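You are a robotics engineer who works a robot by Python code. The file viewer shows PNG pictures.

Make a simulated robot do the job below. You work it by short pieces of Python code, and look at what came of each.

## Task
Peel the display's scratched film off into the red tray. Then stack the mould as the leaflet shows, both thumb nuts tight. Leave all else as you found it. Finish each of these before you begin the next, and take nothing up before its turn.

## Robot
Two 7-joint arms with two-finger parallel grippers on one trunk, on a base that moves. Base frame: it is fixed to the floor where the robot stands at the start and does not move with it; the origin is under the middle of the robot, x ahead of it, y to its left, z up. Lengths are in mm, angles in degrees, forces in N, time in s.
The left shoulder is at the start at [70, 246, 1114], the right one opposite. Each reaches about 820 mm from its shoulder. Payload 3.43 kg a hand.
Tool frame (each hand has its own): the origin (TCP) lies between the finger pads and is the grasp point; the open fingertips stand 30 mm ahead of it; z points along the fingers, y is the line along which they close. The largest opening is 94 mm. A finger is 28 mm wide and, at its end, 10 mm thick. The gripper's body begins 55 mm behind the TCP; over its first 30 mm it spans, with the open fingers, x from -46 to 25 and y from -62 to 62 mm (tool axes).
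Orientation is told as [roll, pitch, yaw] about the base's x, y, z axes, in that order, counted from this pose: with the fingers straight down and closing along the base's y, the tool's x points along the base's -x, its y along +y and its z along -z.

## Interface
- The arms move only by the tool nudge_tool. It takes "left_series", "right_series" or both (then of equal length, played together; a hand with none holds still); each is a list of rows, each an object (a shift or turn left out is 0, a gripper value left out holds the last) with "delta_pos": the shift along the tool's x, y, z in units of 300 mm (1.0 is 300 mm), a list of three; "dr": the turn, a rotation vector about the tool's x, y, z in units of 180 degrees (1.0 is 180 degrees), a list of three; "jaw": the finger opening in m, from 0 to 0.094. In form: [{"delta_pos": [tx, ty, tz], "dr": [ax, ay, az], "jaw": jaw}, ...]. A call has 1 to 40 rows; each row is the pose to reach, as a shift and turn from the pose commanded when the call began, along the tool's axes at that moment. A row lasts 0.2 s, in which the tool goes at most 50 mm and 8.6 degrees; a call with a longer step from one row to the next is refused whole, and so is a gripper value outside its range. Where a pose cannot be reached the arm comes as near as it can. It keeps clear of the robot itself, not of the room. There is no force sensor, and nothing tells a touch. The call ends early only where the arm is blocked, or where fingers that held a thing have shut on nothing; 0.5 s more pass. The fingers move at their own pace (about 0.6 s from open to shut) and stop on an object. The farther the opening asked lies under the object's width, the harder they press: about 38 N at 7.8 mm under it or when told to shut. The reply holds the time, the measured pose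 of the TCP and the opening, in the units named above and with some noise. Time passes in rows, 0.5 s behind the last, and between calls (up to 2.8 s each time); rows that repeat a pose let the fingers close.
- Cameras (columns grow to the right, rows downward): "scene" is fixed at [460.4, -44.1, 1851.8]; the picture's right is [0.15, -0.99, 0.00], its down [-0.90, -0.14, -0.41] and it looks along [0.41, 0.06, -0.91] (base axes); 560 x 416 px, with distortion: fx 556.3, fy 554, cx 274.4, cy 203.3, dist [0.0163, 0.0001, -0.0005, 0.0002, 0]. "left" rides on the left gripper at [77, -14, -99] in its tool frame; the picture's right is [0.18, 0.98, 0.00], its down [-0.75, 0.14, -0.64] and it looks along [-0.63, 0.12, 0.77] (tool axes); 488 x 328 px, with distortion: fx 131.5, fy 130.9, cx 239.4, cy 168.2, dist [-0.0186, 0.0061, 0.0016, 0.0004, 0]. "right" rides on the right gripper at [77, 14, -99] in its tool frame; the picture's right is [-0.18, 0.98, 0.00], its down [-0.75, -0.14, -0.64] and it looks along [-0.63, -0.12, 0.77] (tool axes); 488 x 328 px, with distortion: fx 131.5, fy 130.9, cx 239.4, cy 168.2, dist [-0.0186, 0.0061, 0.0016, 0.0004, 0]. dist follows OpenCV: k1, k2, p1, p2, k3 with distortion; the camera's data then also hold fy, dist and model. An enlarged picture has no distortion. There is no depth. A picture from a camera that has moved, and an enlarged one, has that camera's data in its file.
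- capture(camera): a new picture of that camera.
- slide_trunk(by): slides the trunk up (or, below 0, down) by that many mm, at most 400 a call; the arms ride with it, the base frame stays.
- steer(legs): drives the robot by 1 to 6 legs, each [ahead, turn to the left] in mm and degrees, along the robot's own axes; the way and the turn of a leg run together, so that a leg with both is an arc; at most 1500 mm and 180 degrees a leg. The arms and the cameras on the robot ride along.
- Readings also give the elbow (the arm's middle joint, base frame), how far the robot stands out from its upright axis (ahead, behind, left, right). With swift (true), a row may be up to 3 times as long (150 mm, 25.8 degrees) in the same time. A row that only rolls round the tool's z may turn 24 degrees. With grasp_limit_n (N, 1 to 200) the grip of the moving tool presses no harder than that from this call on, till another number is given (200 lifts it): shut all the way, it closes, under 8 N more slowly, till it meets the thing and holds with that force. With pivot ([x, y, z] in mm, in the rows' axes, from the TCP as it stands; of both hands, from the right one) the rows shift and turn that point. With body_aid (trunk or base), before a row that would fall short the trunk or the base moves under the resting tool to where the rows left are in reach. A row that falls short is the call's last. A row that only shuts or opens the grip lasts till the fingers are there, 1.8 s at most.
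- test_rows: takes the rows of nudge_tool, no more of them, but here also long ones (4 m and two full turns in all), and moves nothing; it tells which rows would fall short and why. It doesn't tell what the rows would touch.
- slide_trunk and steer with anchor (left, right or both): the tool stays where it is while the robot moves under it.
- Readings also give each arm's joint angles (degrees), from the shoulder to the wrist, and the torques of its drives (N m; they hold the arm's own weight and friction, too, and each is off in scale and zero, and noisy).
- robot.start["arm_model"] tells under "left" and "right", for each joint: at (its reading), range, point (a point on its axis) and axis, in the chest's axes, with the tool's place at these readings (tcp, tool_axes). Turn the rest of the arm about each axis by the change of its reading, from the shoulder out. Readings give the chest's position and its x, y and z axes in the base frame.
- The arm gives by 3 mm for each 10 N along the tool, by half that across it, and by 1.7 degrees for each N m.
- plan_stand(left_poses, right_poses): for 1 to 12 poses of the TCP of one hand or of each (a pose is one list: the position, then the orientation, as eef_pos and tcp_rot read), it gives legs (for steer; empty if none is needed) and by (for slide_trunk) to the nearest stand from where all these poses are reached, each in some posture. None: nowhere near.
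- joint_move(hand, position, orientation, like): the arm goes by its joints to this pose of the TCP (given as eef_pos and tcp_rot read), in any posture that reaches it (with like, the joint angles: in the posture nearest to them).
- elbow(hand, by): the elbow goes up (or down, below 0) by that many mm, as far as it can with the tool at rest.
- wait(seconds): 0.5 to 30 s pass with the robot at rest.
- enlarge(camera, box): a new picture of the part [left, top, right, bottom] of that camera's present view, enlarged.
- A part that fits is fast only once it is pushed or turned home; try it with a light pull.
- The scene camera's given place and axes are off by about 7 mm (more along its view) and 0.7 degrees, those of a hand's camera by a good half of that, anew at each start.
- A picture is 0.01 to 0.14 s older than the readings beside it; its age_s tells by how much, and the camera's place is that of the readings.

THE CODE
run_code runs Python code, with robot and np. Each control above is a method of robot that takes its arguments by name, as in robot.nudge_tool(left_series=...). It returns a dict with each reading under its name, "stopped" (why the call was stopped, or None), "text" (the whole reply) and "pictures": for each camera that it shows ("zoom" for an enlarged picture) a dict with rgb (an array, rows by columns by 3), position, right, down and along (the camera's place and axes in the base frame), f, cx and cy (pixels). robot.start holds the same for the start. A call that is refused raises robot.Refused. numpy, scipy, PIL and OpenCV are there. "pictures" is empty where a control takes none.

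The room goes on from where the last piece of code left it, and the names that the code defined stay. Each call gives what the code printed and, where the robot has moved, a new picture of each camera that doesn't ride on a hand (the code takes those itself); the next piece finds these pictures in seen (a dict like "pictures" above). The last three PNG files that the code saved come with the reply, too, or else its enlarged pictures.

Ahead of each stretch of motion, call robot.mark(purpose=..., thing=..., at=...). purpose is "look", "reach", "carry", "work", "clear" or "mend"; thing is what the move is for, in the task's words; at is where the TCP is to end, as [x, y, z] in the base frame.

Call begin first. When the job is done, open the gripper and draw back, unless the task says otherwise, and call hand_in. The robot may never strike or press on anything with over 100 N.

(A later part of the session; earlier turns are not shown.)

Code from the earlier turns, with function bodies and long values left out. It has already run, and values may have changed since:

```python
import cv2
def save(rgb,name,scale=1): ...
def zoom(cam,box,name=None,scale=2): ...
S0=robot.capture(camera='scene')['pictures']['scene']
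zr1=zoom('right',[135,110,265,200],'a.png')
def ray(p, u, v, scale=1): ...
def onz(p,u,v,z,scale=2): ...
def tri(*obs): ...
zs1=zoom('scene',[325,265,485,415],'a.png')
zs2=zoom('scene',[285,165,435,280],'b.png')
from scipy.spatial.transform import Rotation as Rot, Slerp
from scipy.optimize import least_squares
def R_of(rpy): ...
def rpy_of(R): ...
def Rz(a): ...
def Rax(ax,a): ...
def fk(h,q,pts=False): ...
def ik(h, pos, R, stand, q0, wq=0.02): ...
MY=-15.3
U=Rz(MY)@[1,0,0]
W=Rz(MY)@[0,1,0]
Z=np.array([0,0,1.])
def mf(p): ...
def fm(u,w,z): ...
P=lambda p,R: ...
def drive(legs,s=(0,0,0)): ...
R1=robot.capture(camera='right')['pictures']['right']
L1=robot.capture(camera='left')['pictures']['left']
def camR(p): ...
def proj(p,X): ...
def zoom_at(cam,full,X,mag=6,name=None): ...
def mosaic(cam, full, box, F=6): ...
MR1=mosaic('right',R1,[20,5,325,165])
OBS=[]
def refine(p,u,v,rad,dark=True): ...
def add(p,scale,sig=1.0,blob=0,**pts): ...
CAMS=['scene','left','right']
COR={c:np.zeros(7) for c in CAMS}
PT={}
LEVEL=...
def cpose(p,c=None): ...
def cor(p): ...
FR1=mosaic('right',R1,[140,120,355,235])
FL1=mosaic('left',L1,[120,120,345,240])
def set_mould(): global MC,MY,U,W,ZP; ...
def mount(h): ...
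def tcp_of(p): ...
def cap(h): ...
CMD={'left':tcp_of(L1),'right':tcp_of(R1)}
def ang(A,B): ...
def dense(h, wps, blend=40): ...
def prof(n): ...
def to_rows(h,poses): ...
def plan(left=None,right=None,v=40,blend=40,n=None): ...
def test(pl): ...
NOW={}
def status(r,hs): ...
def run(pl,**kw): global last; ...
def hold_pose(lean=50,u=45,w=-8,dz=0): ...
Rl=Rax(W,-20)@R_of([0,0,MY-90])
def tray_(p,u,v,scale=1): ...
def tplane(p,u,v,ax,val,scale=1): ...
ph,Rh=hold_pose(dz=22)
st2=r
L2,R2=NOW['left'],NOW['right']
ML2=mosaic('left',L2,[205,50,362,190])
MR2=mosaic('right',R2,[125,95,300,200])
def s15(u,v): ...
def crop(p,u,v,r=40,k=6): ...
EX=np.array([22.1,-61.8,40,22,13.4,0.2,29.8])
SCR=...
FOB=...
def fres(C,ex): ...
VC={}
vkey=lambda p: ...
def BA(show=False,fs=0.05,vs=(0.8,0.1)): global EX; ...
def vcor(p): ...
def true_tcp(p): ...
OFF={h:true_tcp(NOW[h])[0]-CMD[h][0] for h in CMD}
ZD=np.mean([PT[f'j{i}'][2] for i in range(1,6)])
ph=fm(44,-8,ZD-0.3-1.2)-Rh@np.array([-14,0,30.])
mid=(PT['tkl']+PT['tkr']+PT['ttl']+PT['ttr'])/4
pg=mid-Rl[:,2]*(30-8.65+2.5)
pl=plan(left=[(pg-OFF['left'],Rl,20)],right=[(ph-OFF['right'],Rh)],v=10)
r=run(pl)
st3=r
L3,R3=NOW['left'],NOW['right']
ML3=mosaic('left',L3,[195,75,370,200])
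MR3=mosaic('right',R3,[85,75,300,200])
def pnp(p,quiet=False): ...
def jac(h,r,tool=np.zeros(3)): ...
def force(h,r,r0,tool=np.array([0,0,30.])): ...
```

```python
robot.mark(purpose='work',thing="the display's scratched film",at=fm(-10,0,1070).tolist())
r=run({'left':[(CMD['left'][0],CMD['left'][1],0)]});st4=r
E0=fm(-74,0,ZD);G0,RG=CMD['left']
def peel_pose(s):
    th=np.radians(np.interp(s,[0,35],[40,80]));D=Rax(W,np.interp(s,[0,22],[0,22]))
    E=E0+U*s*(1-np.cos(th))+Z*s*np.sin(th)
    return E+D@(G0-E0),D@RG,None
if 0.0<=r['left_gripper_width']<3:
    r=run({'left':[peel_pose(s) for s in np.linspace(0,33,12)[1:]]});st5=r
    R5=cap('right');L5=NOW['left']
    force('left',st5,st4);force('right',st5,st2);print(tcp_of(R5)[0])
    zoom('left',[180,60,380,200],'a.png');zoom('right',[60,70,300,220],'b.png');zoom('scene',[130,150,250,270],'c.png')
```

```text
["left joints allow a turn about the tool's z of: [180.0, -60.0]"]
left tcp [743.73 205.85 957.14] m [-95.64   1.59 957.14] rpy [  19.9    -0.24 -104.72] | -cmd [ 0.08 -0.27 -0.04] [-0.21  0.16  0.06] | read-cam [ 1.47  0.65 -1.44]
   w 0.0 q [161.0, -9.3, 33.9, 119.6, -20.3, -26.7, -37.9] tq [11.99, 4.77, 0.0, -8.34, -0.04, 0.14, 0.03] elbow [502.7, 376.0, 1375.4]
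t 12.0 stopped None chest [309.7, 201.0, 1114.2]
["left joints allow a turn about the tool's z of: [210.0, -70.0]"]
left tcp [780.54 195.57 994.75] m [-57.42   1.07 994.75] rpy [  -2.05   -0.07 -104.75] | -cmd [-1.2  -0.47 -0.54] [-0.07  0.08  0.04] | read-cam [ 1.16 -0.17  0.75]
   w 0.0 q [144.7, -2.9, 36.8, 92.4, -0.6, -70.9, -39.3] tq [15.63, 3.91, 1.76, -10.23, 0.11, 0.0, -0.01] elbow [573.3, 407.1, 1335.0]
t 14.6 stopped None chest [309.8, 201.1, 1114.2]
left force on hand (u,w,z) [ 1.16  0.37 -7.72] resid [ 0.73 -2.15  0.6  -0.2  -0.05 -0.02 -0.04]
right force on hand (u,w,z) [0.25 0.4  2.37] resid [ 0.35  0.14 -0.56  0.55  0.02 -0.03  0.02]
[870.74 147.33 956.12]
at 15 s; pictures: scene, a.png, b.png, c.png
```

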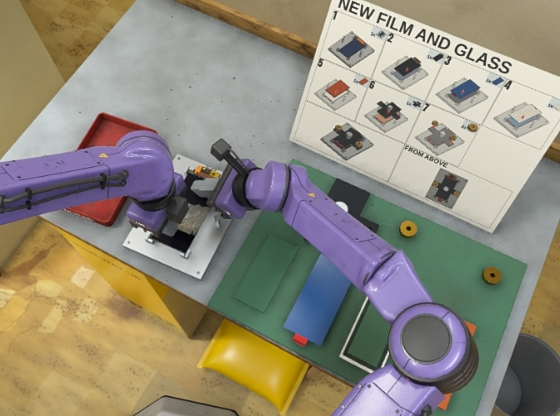

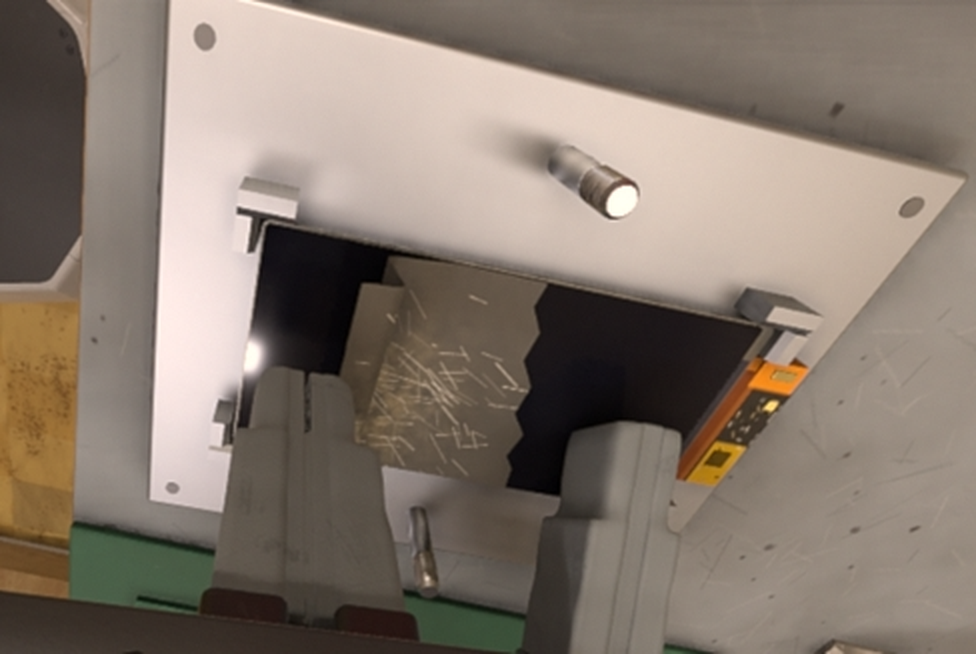

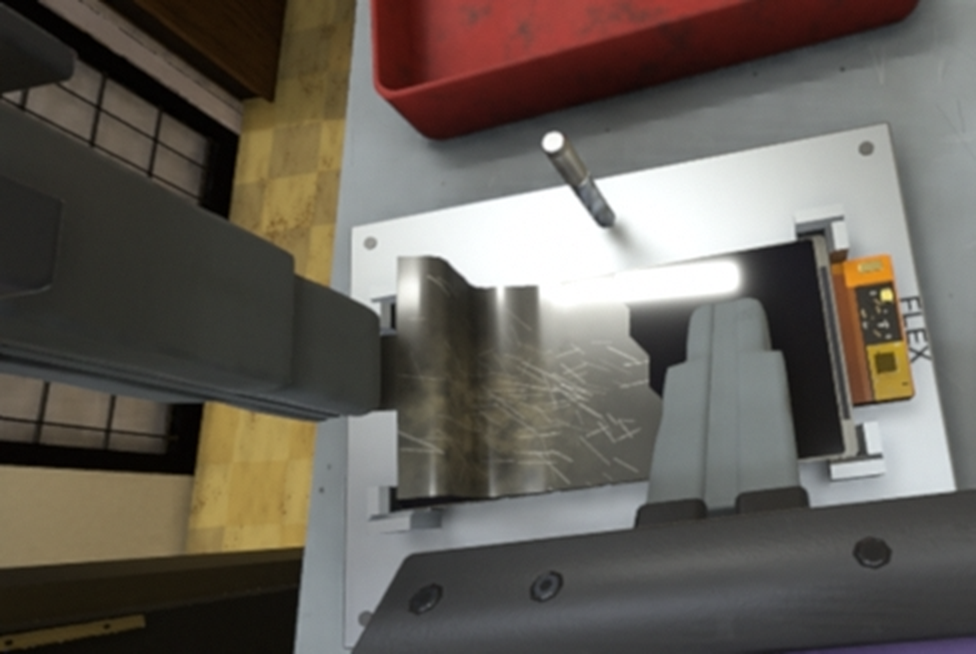

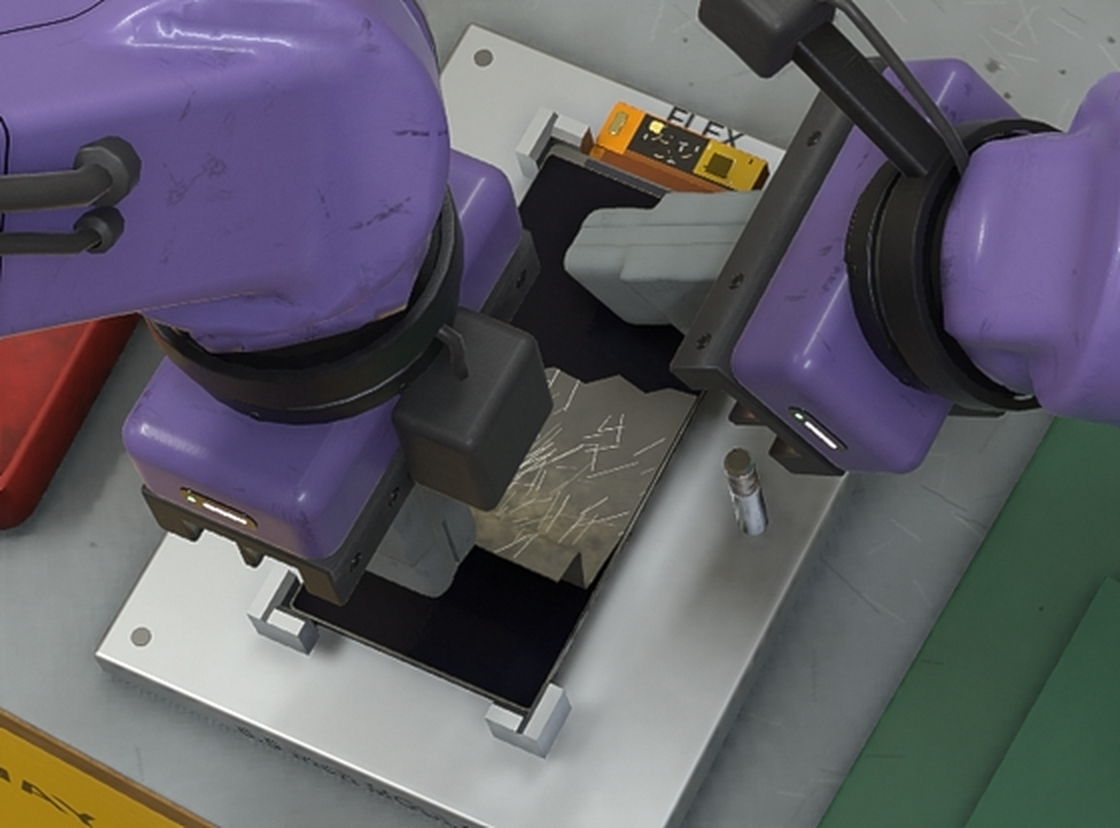

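```python
ps=[peel_pose(s) for s in np.linspace(33,90,15)[1:]]
pe=ps[-1]
ps+=[(pe[0]+U*a+Z*b,pe[1],None) for a,b in [(2.5,4.5),(4.5,9.5),(6,15),(7,21),(7,28),(7,33)]]
t=robot.test_rows(left_series=to_rows('left',ps))['text'];print(t,mf(ps[-1][0]))
if 'every row' in t:
    r=run({'left':ps});st6=r
    R6=cap('right');print(tcp_of(R6)[0])
    zoom('left',[140,30,380,220],'a.png');zoom('right',[0,0,400,280],'b.png');zoom('scene',[100,130,270,280],'c.png')
```

```text
every row is in reach [  -0.98    1.83 1084.68]
["left joints allow a turn about the tool's z of: [200.0, -70.0]"]
left tcp [ 834.05  183.11 1083.57] m [  -2.51    2.71 1083.57] rpy [  -2.07    0.06 -104.85] | -cmd [-1.25  1.24 -1.11] [ 0.06  0.05 -0.06] | read-cam [ 1.05  0.49 -1.37]
   w 0.0 q [141.5, -5.2, 38.0, 69.9, 9.3, -93.6, -36.1] tq [18.45, 4.54, 1.47, -11.14, 0.05, -0.15, 0.05] elbow [584.9, 392.5, 1321.8]
t 19.1 stopped None chest [309.7, 201.0, 1114.2]
[870.55 147.35 956.13]
at 19 s; pictures: scene, a.png, b.png, c.png
```

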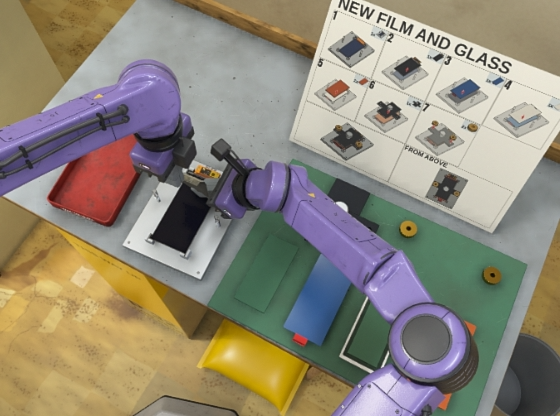

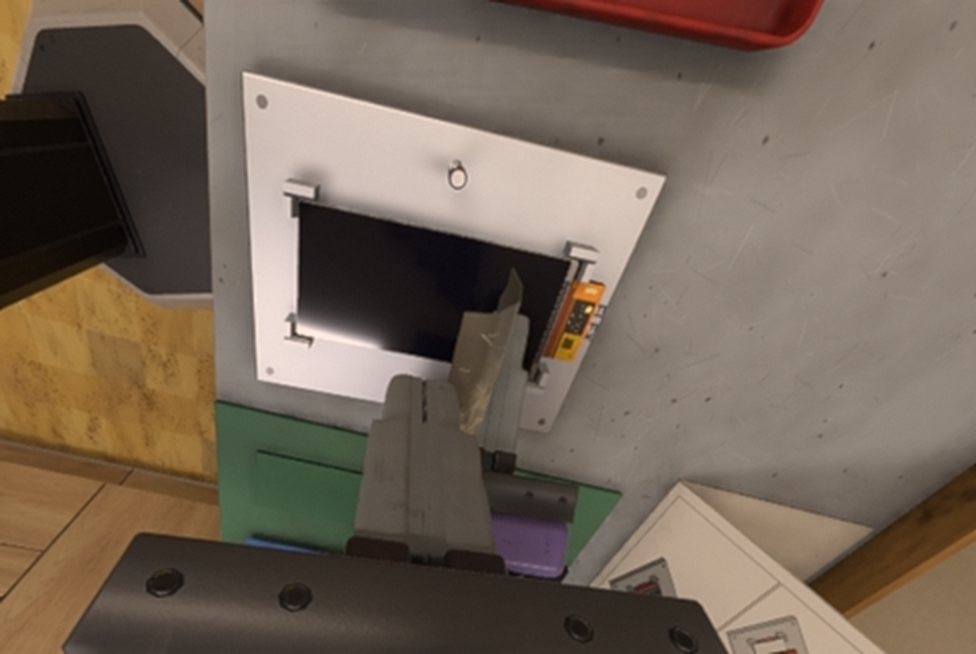

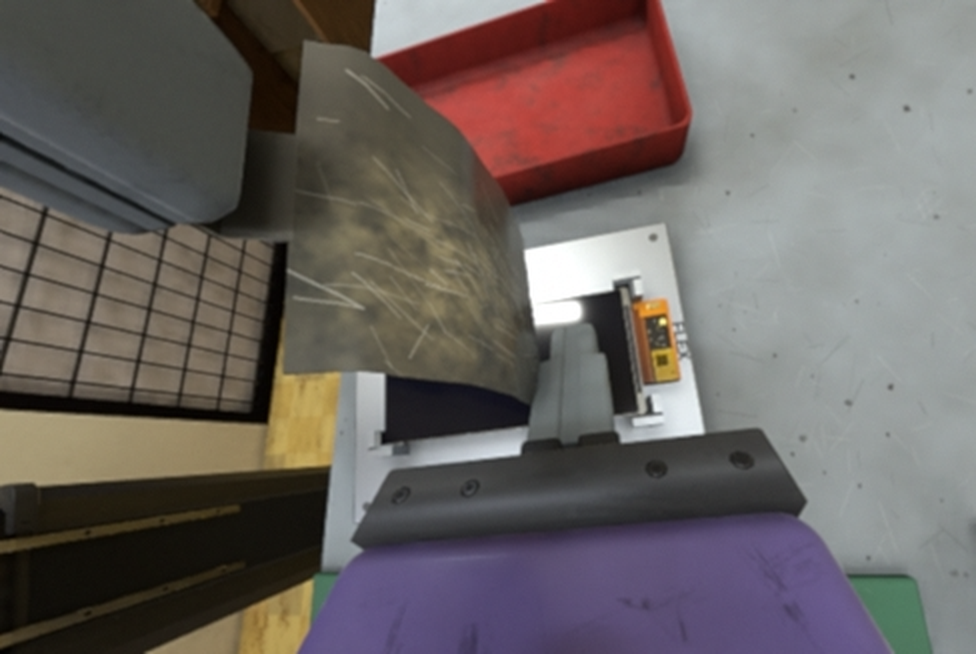

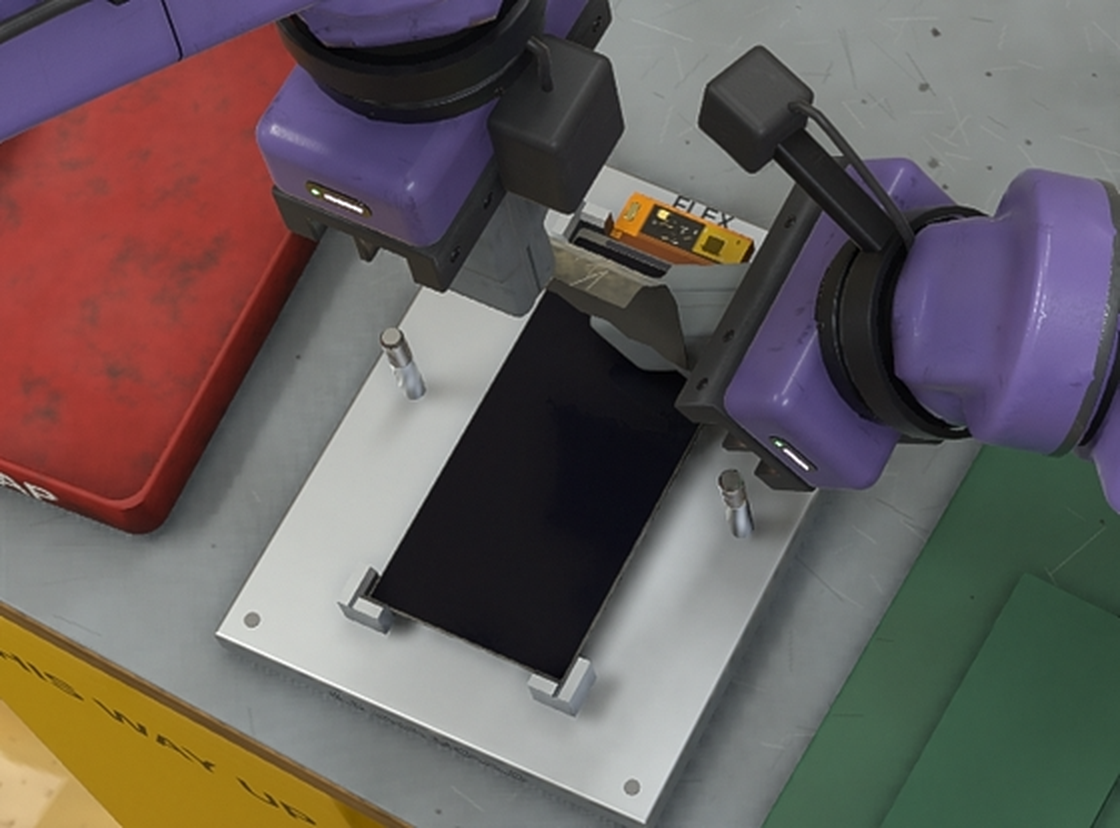

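```python
def tri2(*obs): return tri(*[(vcor(p),u,v) for p,u,v in obs])
for o in [((S0,200,222),(R2,541,10),(L1,408,337),(R1,692,293)),((S0,222,447),(R2,319,198),(L1,314,151),(R1,663,81))]:
    X,e=tri2(*o);print(X,mf(X),e)
tc=[mf(onz(cor(S0),u,v,937)) for u,v in [(200,222),(322,265),(222,447),(92,397)]];print(tc,np.mean(tc,0))
TC=np.mean(tc,0)
Rv=R_of([0,0,MY-90+2]);Rg=R_of([0,0,-18.3-180])
wl=[(fm(0,60,1098),),(fm(TC[0]+5,TC[1],1090),Rv),(fm(TC[0]+5,TC[1],1030),)]
wr=[(CMD['right'][0]+Z*45-W*15,),([850,20,1050],R_of([0,15,-135]),40),([765,-245,1060],Rg,94)]
plA=plan(left=wl,right=wr,blend=70);print(len(plA['left']));test(plA)
Rb=Rz(-18.2-MY)@Rl;pb=np.array([634,-55,922.])-Rb[:,2]*24
ext=[(fm(TC[0]-52,TC[1],948),Rv,0),(fm(TC[0]-52,TC[1],1030),Rv,30),(pb+Z*70,Rb,30),(pb,Rb,30)]
test({'left':plA['left']+ext,'right':plA['right']+[plA['right'][-1]]*4})
test({'right':plA['right']+[(np.array([683,-181,940.]),Rg,90),(np.array([683,-181,1020.]),Rg,90),(fm(0,0,1020),Rg,90),(fm(0,0,955),Rg,90),(fm(0,0,1020),Rg,90),(np.array([649,-288,1020.]),Rg,90),(np.array([649,-288,940.]),Rg,90)]})
```

```text
[1020.1  399.   925.2] [122.14 259.   925.2 ] [0.8, 1.2, 1.9, 0.5]
[788.8 313.1 927.5] [-79.49 116.8  927.5 ] [3.4, 2.2, 2.3, 0.9]
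[array([116.62, 252.62, 937.  ]), array([122.12, 119.88, 937.  ]), array([-81.47, 108.81, 937.  ]), array([-86.9 , 241.83, 937.  ])] [ 17.59 180.79 937.  ]
18
every row is in reach
every row is in reach
right hand would fall short: row 21, 22, 23, 24 (row 21: the arm would meet the other arm; short by 86.0 mm and 0.0 degrees; another posture of the arm reaches the last pose; with body_aid the robot looks for a place from which the rows are in reach)
at 19 s; pictures: scene
```

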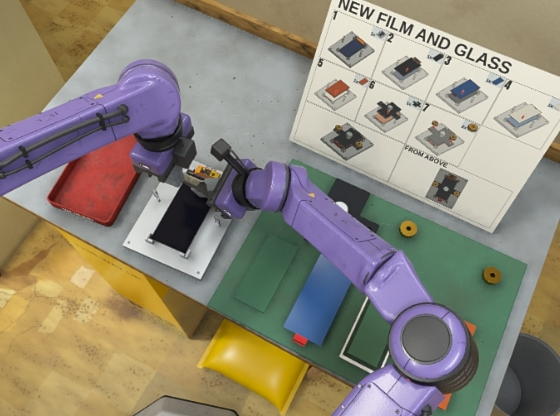

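```python
TC=np.mean([mf(onz(cor(S0),u,v,926)) for u,v in [(200,222),(322,265),(222,447),(92,397)]],0);print(TC)
wl=[(fm(0,60,1098),),(fm(TC[0]+5,TC[1],1090),Rv),(fm(TC[0]+5,TC[1],1015),),(fm(TC[0]-45,TC[1]-2,946),)]
plA=plan(left=wl,right=wr,blend=60,n=22)
t=robot.test_rows(**{h+'_series':to_rows(h,ps) for h,ps in plA.items()})['text'];print(t)
if 'every row' in t:
    robot.mark(purpose='carry',thing="the display's scratched film into the red tray",at=wl[-1][0].tolist())
    r=run(plA);st7=r;R7=NOW['right']
    zoom('left',[140,10,420,220],'a.png');save(R7['rgb'],'b.png',2);zoom('scene',[30,100,270,280],'c.png')
```

```text
[ 21.52 186.68 926.  ]
every row is in reach
["left joints allow a turn about the tool's z of: [150.0, -160.0]", "right joints allow a turn about the tool's z of: [200.0, -170.0]"]
left tcp [860.55 363.67 946.53] m [-23.06 184.03 946.53] rpy [   0.15   -0.07 -102.86] | -cmd [ 0.23 -0.73  0.53] [-0.1  -0.14 -0.04] | read-cam [-0.45  0.13  1.47]
   w 0.0 q [137.8, 14.8, 23.2, 91.8, -14.4, -65.0, -54.9] tq [16.49, 0.74, 1.25, -6.04, -0.04, -0.38, -0.03] elbow [603.5, 500.9, 1304.0]
right tcp [ 767.26 -245.11 1058.41] m [  42.45 -428.35 1058.41] rpy [ -0.21  -0.34 161.71] | -cmd [ 2.26 -0.11 -1.59] [0.31 0.26 0.01] | read-cam [0.54 1.01 0.59]
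   w 93.1 q [166.5, 31.3, -5.7, 95.5, 125.9, 81.7, -9.7] tq [10.71, -7.03, 3.99, -6.65, -0.15, -0.08, -0.01] elbow [450.9, -204.2, 1344.3]
t 24.0 stopped None chest [309.9, 200.7, 1114.0]
at 24 s; pictures: scene, a.png, b.png, c.png
```

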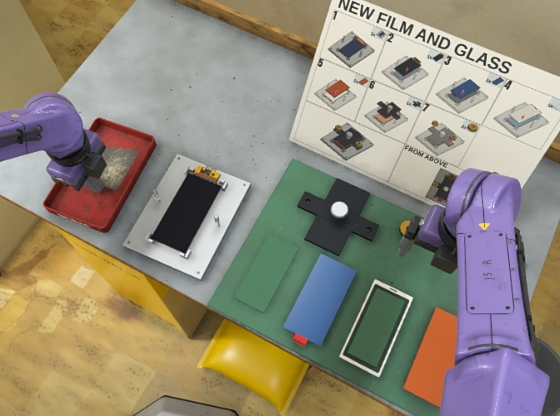

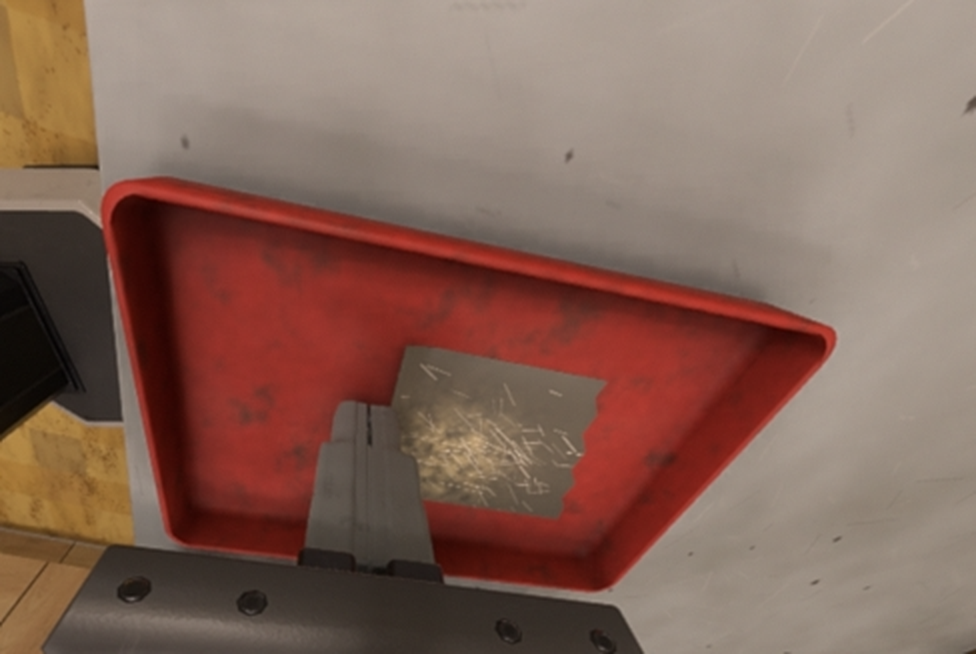

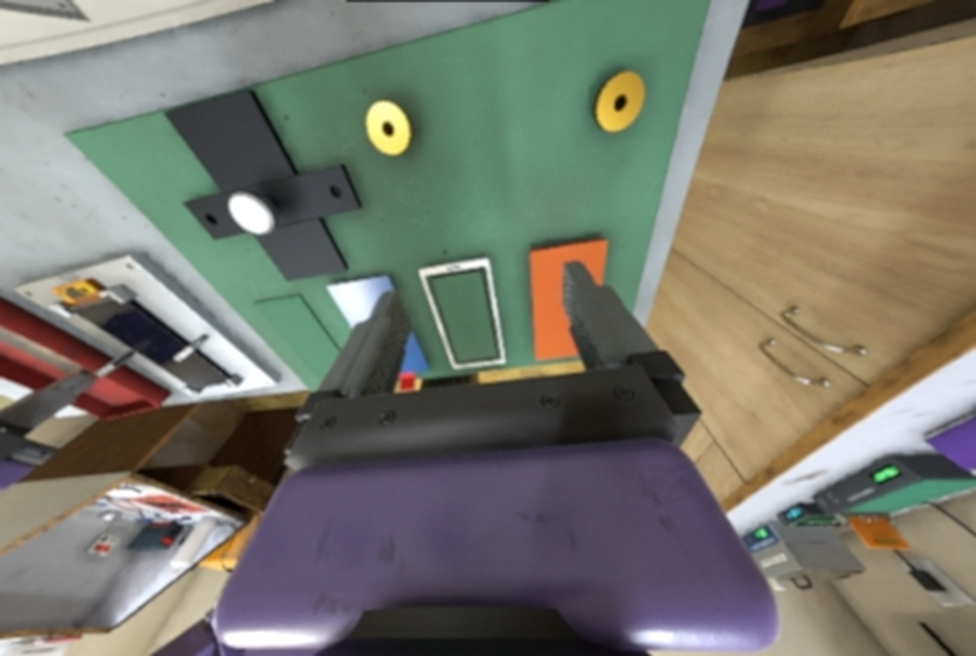

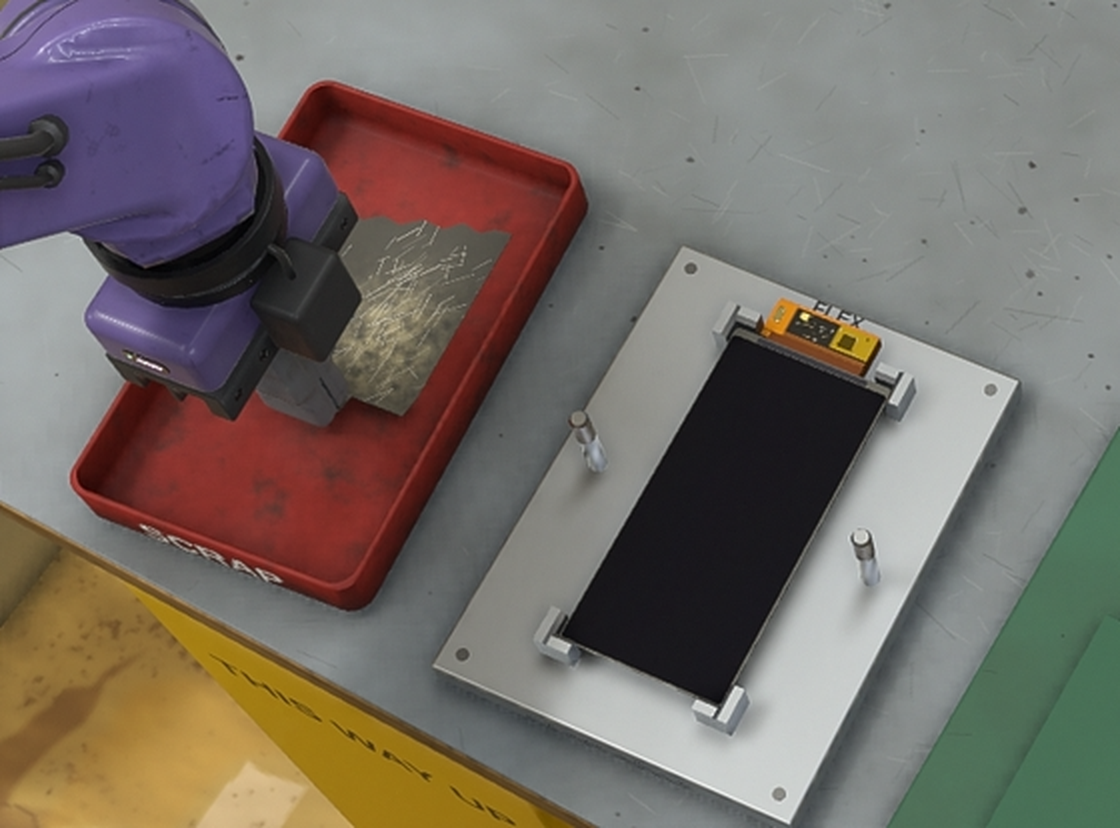

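```python
MR7=mosaic('right',R7,[80,25,335,200]);S7=cap('scene');MS7=mosaic('scene',S7,[278,245,420,380]);MS7m=mosaic('scene',S7,[120,148,255,285])
save(MR7['rgb'],'a.png');save(MS7['rgb'],'b.png',1.5);save(MS7m['rgb'],'c.png',1.5)
```

```text
at 24 s; pictures: a.png, b.png, c.png
```

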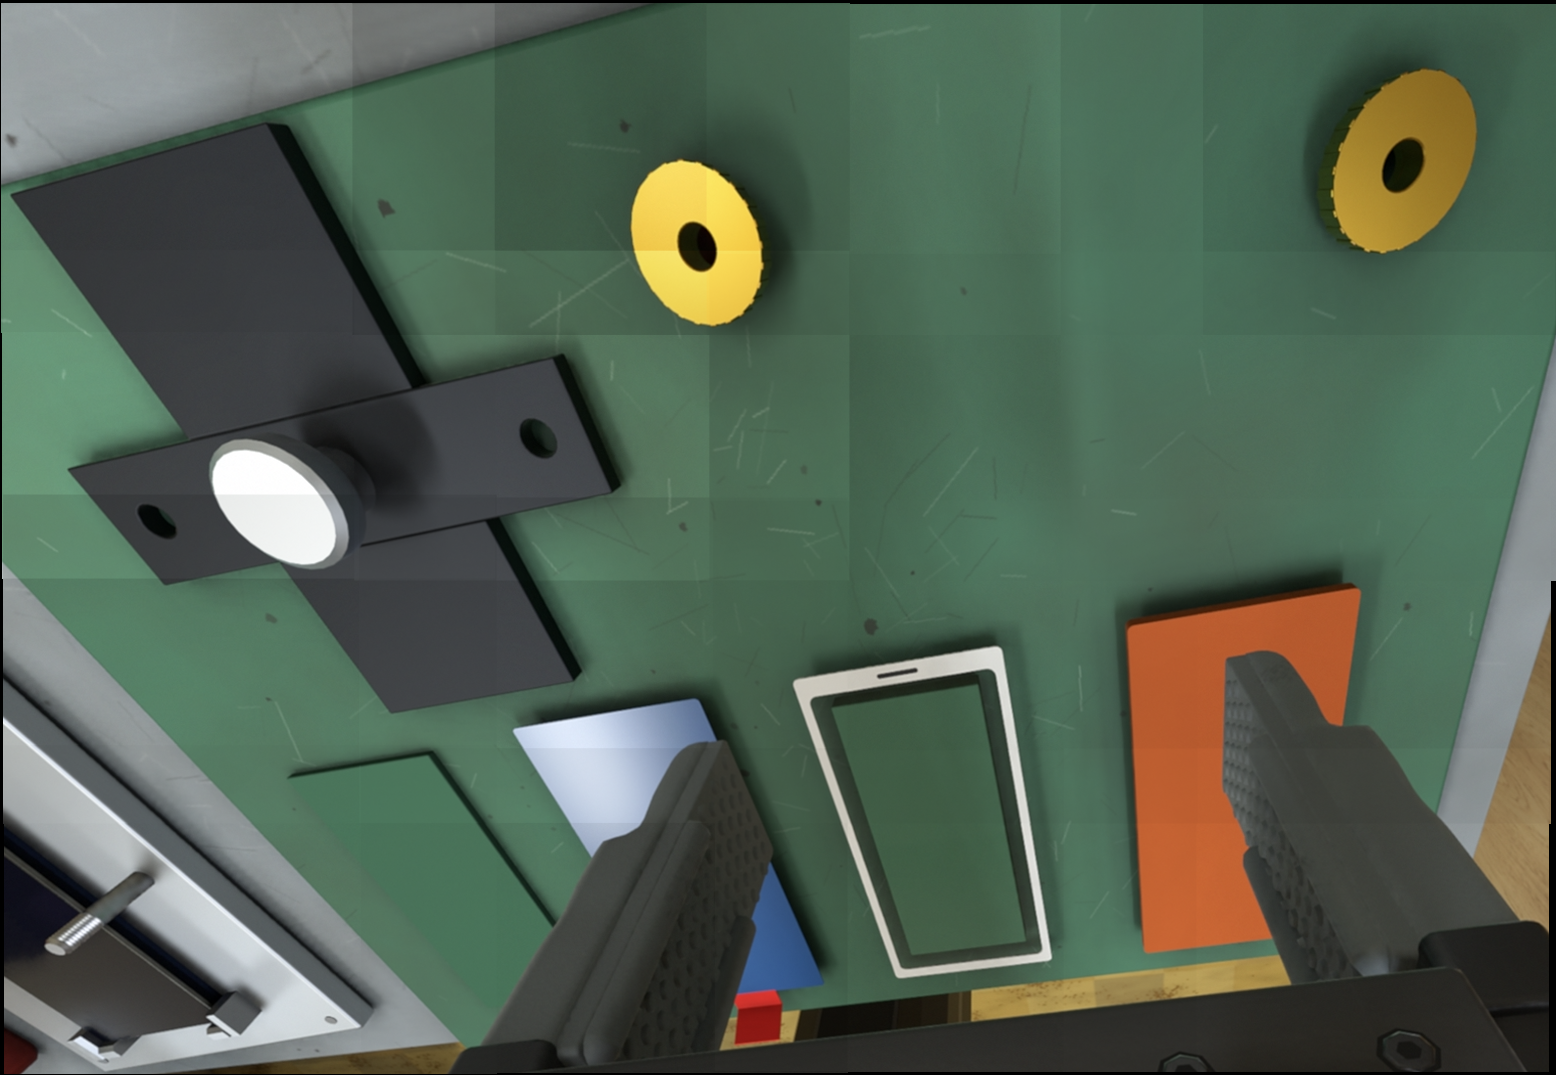

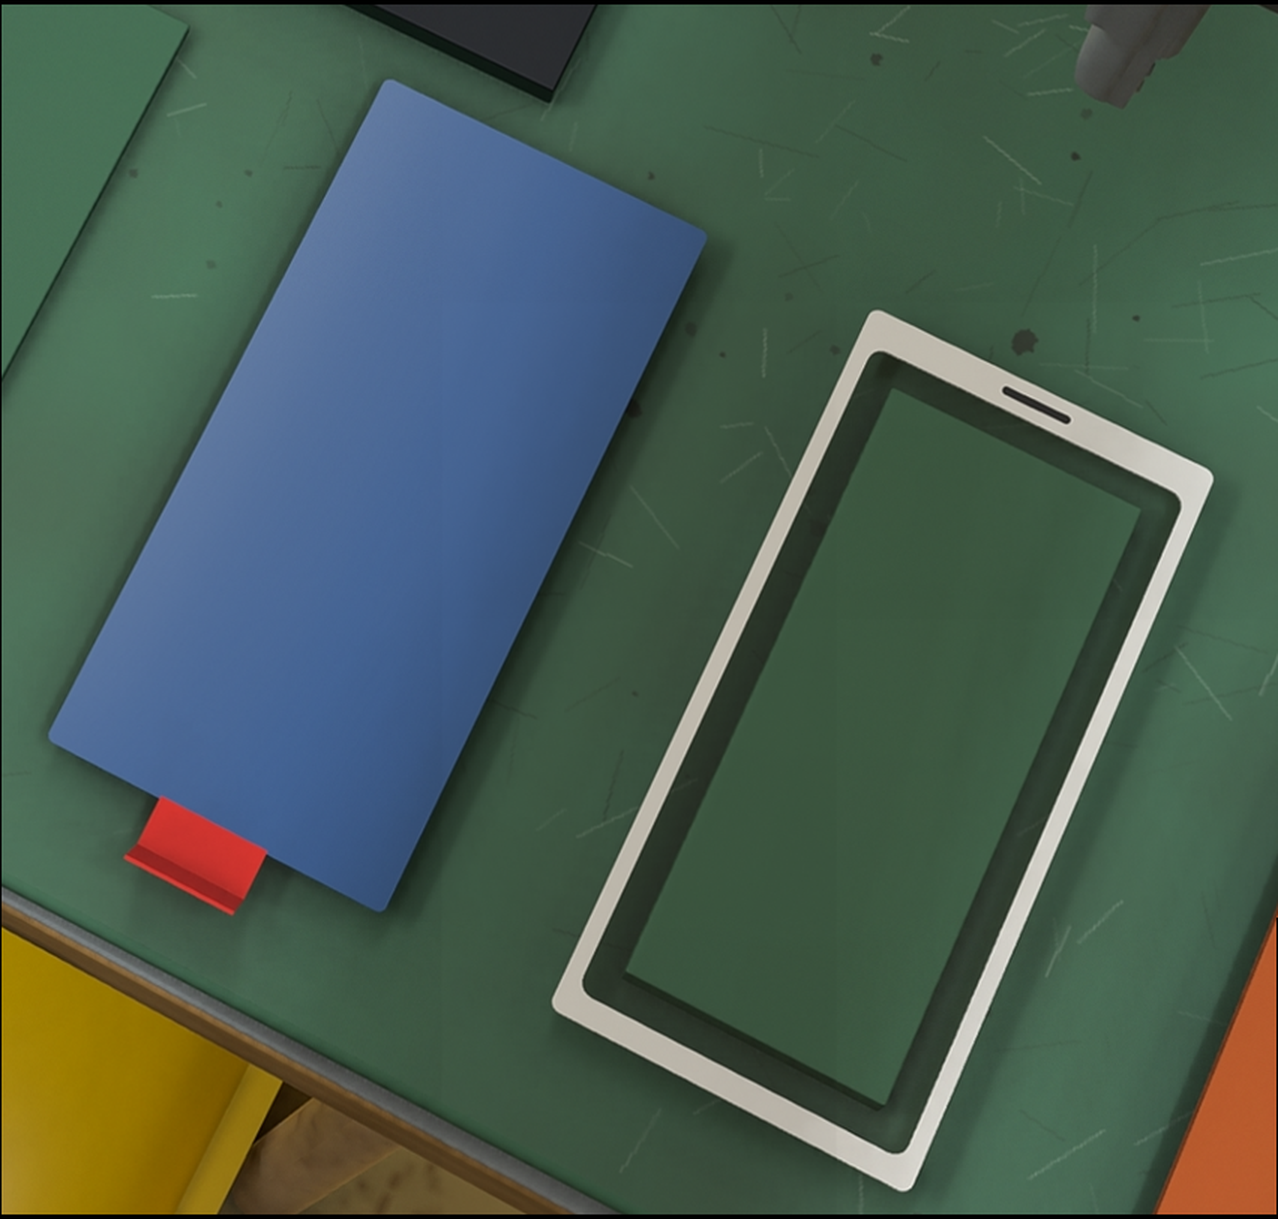

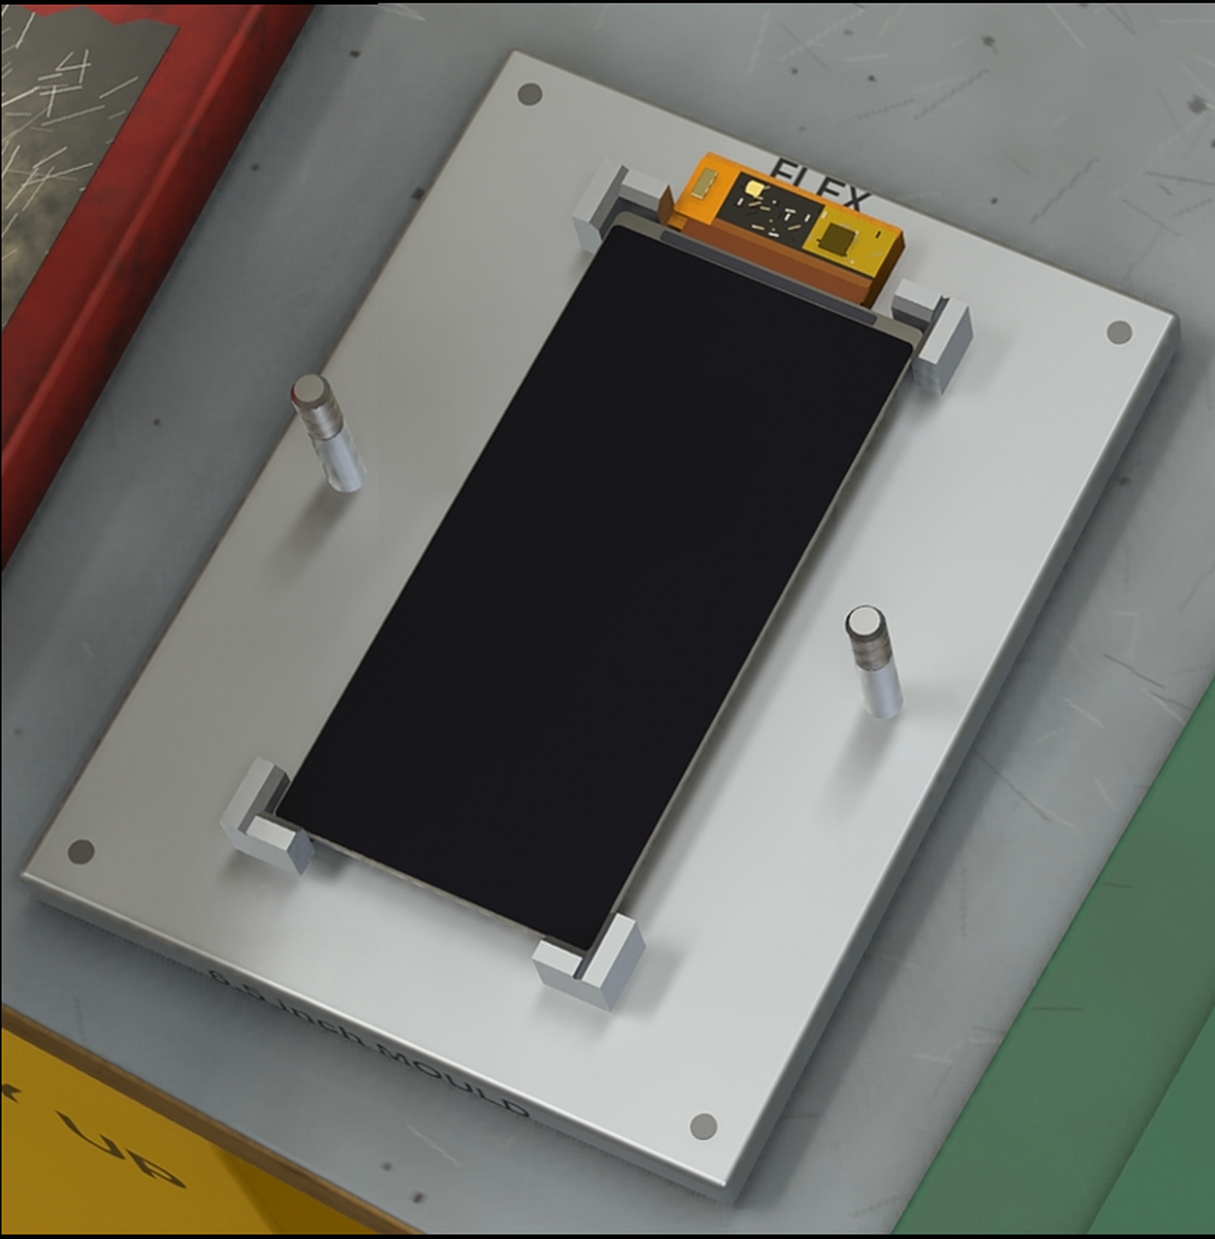

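```python
add(MR7,1,1,nut1=(697,246.5),nut2=(1403,165.5),knob=(274,506),hr=(538,438),hl=(157,521),bfl=(512,730),bfr=(699,698),bnr=(824,984),gfl=(792,681),gfr=(1002,646),gnl=(896,978),gnr=(1052,961),slot=(897,673),
    pfl=(11,196),pfr=(266,123),pnr=(572,682),pnl=(391,713),sp1=(270,618),sp2=(386,208),sp3=(683,526),sp4=(870,626),ofl=(1126,626),ofr=(1361,588),onl=(1144,953),dnr=(331,1019.5),sr=(55,948),
    rbr=(778,991),rtr=(781,1039),rtl=(735,1044),rkr=(781,1003),rkl=(738,1008),sp5=(818,502),sp6=(912,572),sp7=(625,126))
add(MS7,1.5,1,sp3=(876,59),sp4=(1024,342),sp5=(1075,156),sp6=(1136,318),slot=(1036,405),rkl=(137,845),rkr=(241,900),gfl=(873,307),gfr=(1216,474),gnr=(910,1195),bfr=(709,235),bnr=(384,914),bnl=(46,739),gnl=(550,1006))
add(zs2,2,.6,sp7=(884,381))
add(MS7m,1.5,blob=13,dfl=(530,94),dfr=(1119,332),dnl=(81,852),dnr=(703,1126))
add(MS7m,1.5,.7,sl=(311,388),sr=(866,621))
LEVEL+=[('sp1','sp5'),('sp1','sp6'),('sp1','sp7'),('rtl','rtr'),('rkl','rkr'),('rbl','rbr'),('bfl','bfr'),('bfl','bnl'),('bfl','bnr'),('gfl','gfr'),('gfl','gnl'),('gfl','gnr'),('ofl','ofr'),('ofl','onl'),('ofl','onr')]
BA();set_mould()
for n in 'bfl bfr bnl bnr rbl rbr rkl rkr rtl rtr gfl gfr gnl gnr ofl ofr onl onr hl hr knob nut1 nut2 sp1 j3 sl sr Ani Aei'.split(): print(n,PT[n],mf(PT[n]))
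from scipy.ndimage import map_coordinates, gaussian_filter
def rect_pts(x):
    R=Rot.from_euler('xyz',x[3:6],degrees=True).as_matrix();L,Wd=x[6:8];P=[];T=[];S=[]
    for k,(sx,sy) in enumerate([(0,1),(0,-1),(1,0),(-1,0)]):
        for t in np.linspace(-.92,.92,40 if sy else 20):
            P.append([t*L/2,sy*Wd/2,0] if sy else [sx*L/2,t*Wd/2,0]);T.append([1,0,0] if sy else [0,1,0]);S.append(k)
    return x[:3]+np.array(P)@R.T,np.array(T)@R.T,np.array(S)
FEAT={'blue':lambda a:(a[...,2]-np.maximum(a[...,1],a[...,0])),'white':lambda a:a.min(2),'orange':lambda a:a[...,0]-a[...,2],'b':lambda a:a[...,2]}
def fit_rect(pics,x0,feat,free,search=10,name=None,thr=2.0,prior=None):
    x=np.array(x0,float);Q=[vcor(p) for p in pics];F=[gaussian_filter(FEAT[feat](p['rgb'].astype(float)),1) for p in pics]
    for srch in (search,max(3,search//2),3):
        P,T,S=rect_pts(x);M=[]
        for q,g in zip(Q,F):
            a=proj(q,P);t=proj(q,P+T)-a;t/=np.linalg.norm(t,axis=1)[:,None];n=np.c_[t[:,1],-t[:,0]]
            n*=np.sign(((a-proj(q,x[:3]))*n).sum(1))[:,None];s=np.arange(-srch,srch+.01,.25)
            pp=a[:,None]+n[:,None]*s[None,:,None];v=map_coordinates(g,[pp[...,1],pp[...,0]],order=3,cval=0)
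            inside=(pp[...,0].min(1)>10)&(pp[...,1].min(1)>10)&(pp[...,0].max(1)<g.shape[1]-10)&(pp[...,1].max(1)<g.shape[0]-10)
            d=-np.gradient(v,.25,axis=1);k=d.argmax(1);ok=inside&(d.max(1)>thr)&(k>0)&(k<len(s)-1)
            M.append((ok,a+n*s[k][:,None],n))
        def f(y):
            xx=x.copy();xx[free]=y;P=rect_pts(xx)[0]
            r=[((proj(q,P)-m)*n).sum(1)[ok] for q,(ok,m,n) in zip(Q,M)]
            return np.concatenate(r)
        s=least_squares(f,x[free],loss='cauchy',f_scale=.7);x[free]=s.x
    print('rect',x,'m',mf(x[:3]),'n',[[int((ok&(S==k)).sum()) for k in range(4)] for ok,_,_ in M],'mad',np.median(abs(s.fun)).round(2),'sd',np.sqrt(np.diag(np.linalg.pinv(s.jac.T@s.jac))))
    if name:
        im=pics[0]['rgb'].copy()
        for a in proj(Q[0],rect_pts(x)[0]): cv2.circle(im,tuple(int(round(c)) for c in a),1,(255,0,255),-1)
        save(im,name)
    return x
def rect0(c):
    d=[PT[c+n] for n in('fl','fr','nl','nr')];a=d[0]+d[1]-d[2]-d[3];b=d[0]+d[2]-d[1]-d[3]
    return np.r_[np.mean(d,0),0,0,np.degrees(np.arctan2(a[1],a[0])),np.linalg.norm(a)/2,np.linalg.norm(b)/2]
for c in 'bgo':print(rect0(c))
XB=fit_rect([MS7,MR1,MR7,zr1],rect0('b'),'b',[0,1,2,5,6,7],5)
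XG=fit_rect([MS7,MR1,MR7,zr1],rect0('g'),'white',[0,1,2,5,6,7],5)
XO=fit_rect([zs1,MR7,zr1],rect0('o'),'orange',[0,1,2,5,6,7],3)
print('display',[mf(onz(cor(MS7m),u,v,925.3,1.5)) for u,v in[(620,208),(926,331),(590,958),(270,815)]])
```

```text
scene [-4.5   3.27 -5.51  0.38 -0.02 -0.38 -0.01] +- [1.51 1.41 1.36 0.08 0.08 0.05 0.05]
left [ 0.73 -1.08 -3.45 -0.17  0.03 -0.24 -0.02] +- [0.15 0.28 0.52 0.07 0.06 0.04 0.05]
right [-1.18 -0.11 -5.76 -0.33  0.11 -0.38  0.  ] +- [0.13 0.28 0.53 0.07 0.05 0.04 0.05]
EX [ 24.09 -63.87  39.24  21.52  13.75   0.66  29.84] [0.37 0.49 0.26 0.15 0.14 0.14 0.3 ]
('left', 427.1, 286.0, 1232.1) [-0.86 -0.27  0.1 ] [0.07 0.05 0.02]
('left', 708.8, 291.8, 1075.7) [-1.17 -0.09 -0.97] [-0.06  0.03 -0.06]
('left', 717.8, 293.0, 1045.2) [-0.06 -0.24 -0.96] [-0.    0.02 -0.06]
('left', 746.6, 468.9, 1232.0) [ 0.37  0.18 -0.01] [ 0.01  0.01 -0.03]
('right', 473.8, -25.9, 1231.7) [0.45 0.97 0.23] [ 0.08 -0.02 -0.02]
('right', 781.2, 156.9, 1232.0) [0.98 0.63 0.03] [ 0.11 -0.07 -0.06]
('right', 836.5, -283.5, 1157.2) [0.52 0.64 0.37] [ 0.03 -0.06  0.04]
('right', 877.3, 118.7, 1078.5) [ 0.34 -1.29  0.37] [-0.04  0.04  0.08]
('right', 882.1, 119.5, 1096.5) [-0.71 -0.56  0.75] [-0.02 -0.    0.04]
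('left', 708.8, 291.8, 1075.7) [('sr', [1.6, 3.2]), ('tkr', [-2.9, 0.6])]
('left', 717.8, 293.0, 1045.2) [('j1', [0.8, -4.0])]
('right', 836.5, -283.5, 1157.2) [('rbr', [-2.6, -0.7])]
rms 0.5983396190897151 fingers [ 0.1  0.1  0.6  0.7 -0.4 -0.2 -0.5 -1.5 -0.6  0.3 -0.2  0.   0.5  0.2 -0.2  0.5  0.3  0.7  0.4 -1.2  0.3 -1.5 -0.2 -0.1  0.1 -0.1  0.2  0.  -0.1  0.  -0.1
  0.2  0.1  0.4  0.  -0.2 -0.  -0.4 -0.5  0.9]
mould [835.42 180.14 915.29] -14.856336464900368 189.8390515370733 139.87368366153655
bfl [795.71 -71.55 915.24] [  26.15 -253.46  915.24]
bfr [ 773.77 -137.91  915.2 ] [  21.96 -323.22  915.2 ]
bnl [655.55 -24.86 915.23] [-121.3  -244.27  915.23]
bnr [633.7  -91.43 915.24] [-125.35 -314.21  915.24]
rbl [648.34 -47.43 915.72] [-122.48 -267.93  915.72]
rbr [641.26 -68.85 915.73] [-123.83 -290.45  915.73]
rkl [638.87 -44.56 914.92] [-132.37 -267.59  914.92]
rkr [632.   -65.02 914.92] [-133.76 -289.12  914.92]
rtl [633.05 -42.67 931.68] [-138.48 -267.25  931.68]
rtr [626.07 -63.88 931.69] [-139.79 -289.53  931.69]
gfl [ 763.99 -170.52  915.91] [  20.86 -357.25  915.91]
gfr [ 741.38 -238.52  915.91] [  16.45 -428.77  915.91]
gnl [ 621.87 -123.48  915.9 ] [-128.56 -348.22  915.9 ]
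gnr [ 599.15 -191.31  915.92] [-133.14 -419.61  915.92]
ofl [ 730.09 -277.04  919.92] [  15.41 -468.9   919.92]
ofr [ 707.46 -344.43  919.93] [  10.82 -539.84  919.93]
onl [ 587.85 -229.83  919.9 ] [-134.18 -459.74  919.9 ]
onr [ 565.7  -297.32  919.92] [-138.29 -530.65  919.92]
hl [894.86 -34.35 914.77] [ 112.44 -192.08  914.77]
hr [ 856.24 -152.1   914.78] [ 105.31 -315.8   914.78]
knob [876.31 -93.08 941.79] [ 109.57 -253.6   941.79]
nut1 [ 866.36 -221.44  922.82] [ 132.86 -380.22  922.82]
nut2 [ 801.86 -370.25  922.83] [ 108.68 -540.6   922.83]
sp1 [861.52 -27.06 907.02] [  78.35 -193.58  907.02]
j3 [850.15 180.39 925.86] [ 14.17   4.02 925.86]
sl [851.31 239.96 956.  ] [  0.02  61.9  956.  ]
sr [819.53 120.15 955.93] [  0.02 -62.05 955.93]
Ani [766.52 237.78 930.02] [-81.37  38.05 930.02]
Aei [767.57 226.27 930.05] [-77.41  27.2  930.05]
[714.68 -81.44 915.23   0.     0.   -18.39 147.66  69.97]
[ 681.6  -180.96  915.91    0.      0.    -18.34  149.78   71.6 ]
[ 647.77 -287.15  919.92    0.      0.    -18.37  149.63   71.06]
rect [714.71 -81.34 915.43   0.     0.   -18.38 148.07  70.13] m [ -49.63 -283.69  915.43] n [[40, 40, 20, 20], [37, 35, 20, 0], [16, 26, 20, 13], [40, 40, 20, 20]] mad 0.25 sd [0.05 0.03 0.05 0.04 0.09 0.05]
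rect [ 681.58 -180.86  915.86    0.      0.    -18.36  150.23   71.65] m [ -56.14 -388.38  915.86] n [[40, 40, 20, 20], [34, 19, 20, 0], [40, 40, 20, 20], [40, 12, 11, 20]] mad 0.25 sd [0.04 0.03 0.05 0.03 0.08 0.05]
rect [ 647.72 -287.01  919.49    0.      0.    -18.38  150.09   71.59] m [ -61.65 -499.66  919.49] n [[40, 40, 20, 20], [40, 13, 20, 16], [26, 40, 12, 20]] mad 0.24 sd [0.08 0.05 0.15 0.06 0.15 0.09]
display [array([ 74.14,  35.59, 925.3 ]), array([ 74.48, -35.79, 925.3 ]), array([-75.7 , -36.46, 925.3 ]), array([-75.06,  35.55, 925.3 ])]
at 24 s; pictures: none, as the robot has not moved
```

```python
Rb=Rz(XB[5]-MY)@Rax(W,-20)@R_of([0,0,MY-90]);UB=Rz(XB[5])@[1,0,0]
midb=XB[:3]+UB*-86.8+Z*8.1;pb=midb-Rb[:,2]*(30-8.65+2.8);print(midb,np.mean([PT[n] for n in('rkl','rkr','rtl','rtr')],0))
OFF['left']=np.array([0,0,-.8])
robot.mark(purpose='clear',thing="the display's scratched film",at=CMD['left'][0].tolist())
r=run({'left':[(CMD['left'][0],CMD['left'][1],26)]})
p0=CMD['left'][0]
wl=[(p0+Z*72,),(fm(-95,-60,1022),),(pb-Rb[:,2]*55,Rb),(pb-Rb[:,2]*18-OFF['left'],Rb)]
wl[1]=(wl[1][0],Slerp([0,1],Rot.from_matrix([Rv,Rb]))(.55).as_matrix())
pl=plan(left=wl,blend=60,v=42)
pl['left']+=[(pb-Rb[:,2]*a-OFF['left'],Rb,None) for a in(9,3,0)]
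t=robot.test_rows(left_series=to_rows('left',pl['left']))['text'];print(t,len(pl['left']))
if 'every row' in t:
    robot.mark(purpose='reach',thing='the new film',at=pb.tolist())
    r=run(pl);st8=r;L8=NOW['left']
    ML8=mosaic('left',L8,[200,85,370,200]);save(ML8['rgb'],'a.png',1.4);zoom('scene',[30,100,270,280],'c.png')
```

```text
[632.34 -53.98 923.53] [632.5  -54.03 923.3 ]
["left joints allow a turn about the tool's z of: [150.0, -160.0]"]
left tcp [859.84 364.62 944.97] m [-23.69 184.57 944.97] rpy [   0.24   -0.08 -102.88] | -cmd [-0.47  0.22 -1.03] [-0.13 -0.21 -0.06] | read-cam [0.46 0.98 0.13]
   w 26.2 q [137.8, 14.8, 23.1, 92.0, -14.5, -64.6, -55.0] tq [19.19, 0.68, 2.3, -8.83, 0.05, -0.12, 0.03] elbow [603.0, 498.8, 1301.5]
t 24.6 stopped None chest [310.2, 200.9, 1113.9]
every row is in reach 20
["left joints allow a turn about the tool's z of: [210.0, -10.0]"]
left tcp [623.49 -52.32 946.7 ] m [-145.25 -279.03  946.7 ] rpy [  20.02   -0.13 -108.36] | -cmd [-1.02 -0.95 -0.33] [-0.13  0.02  0.02] | read-cam [ 1.71  2.72 -0.9 ]
   w 26.2 q [101.7, -22.5, 85.5, 83.9, -68.1, -98.9, 32.1] tq [12.45, 3.16, 5.58, -2.69, -0.29, -0.25, 0.03] elbow [636.2, 295.0, 1165.4]
t 30.4 stopped None chest [310.1, 200.7, 1114.2]
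at 30 s; pictures: scene, a.png, c.png
```

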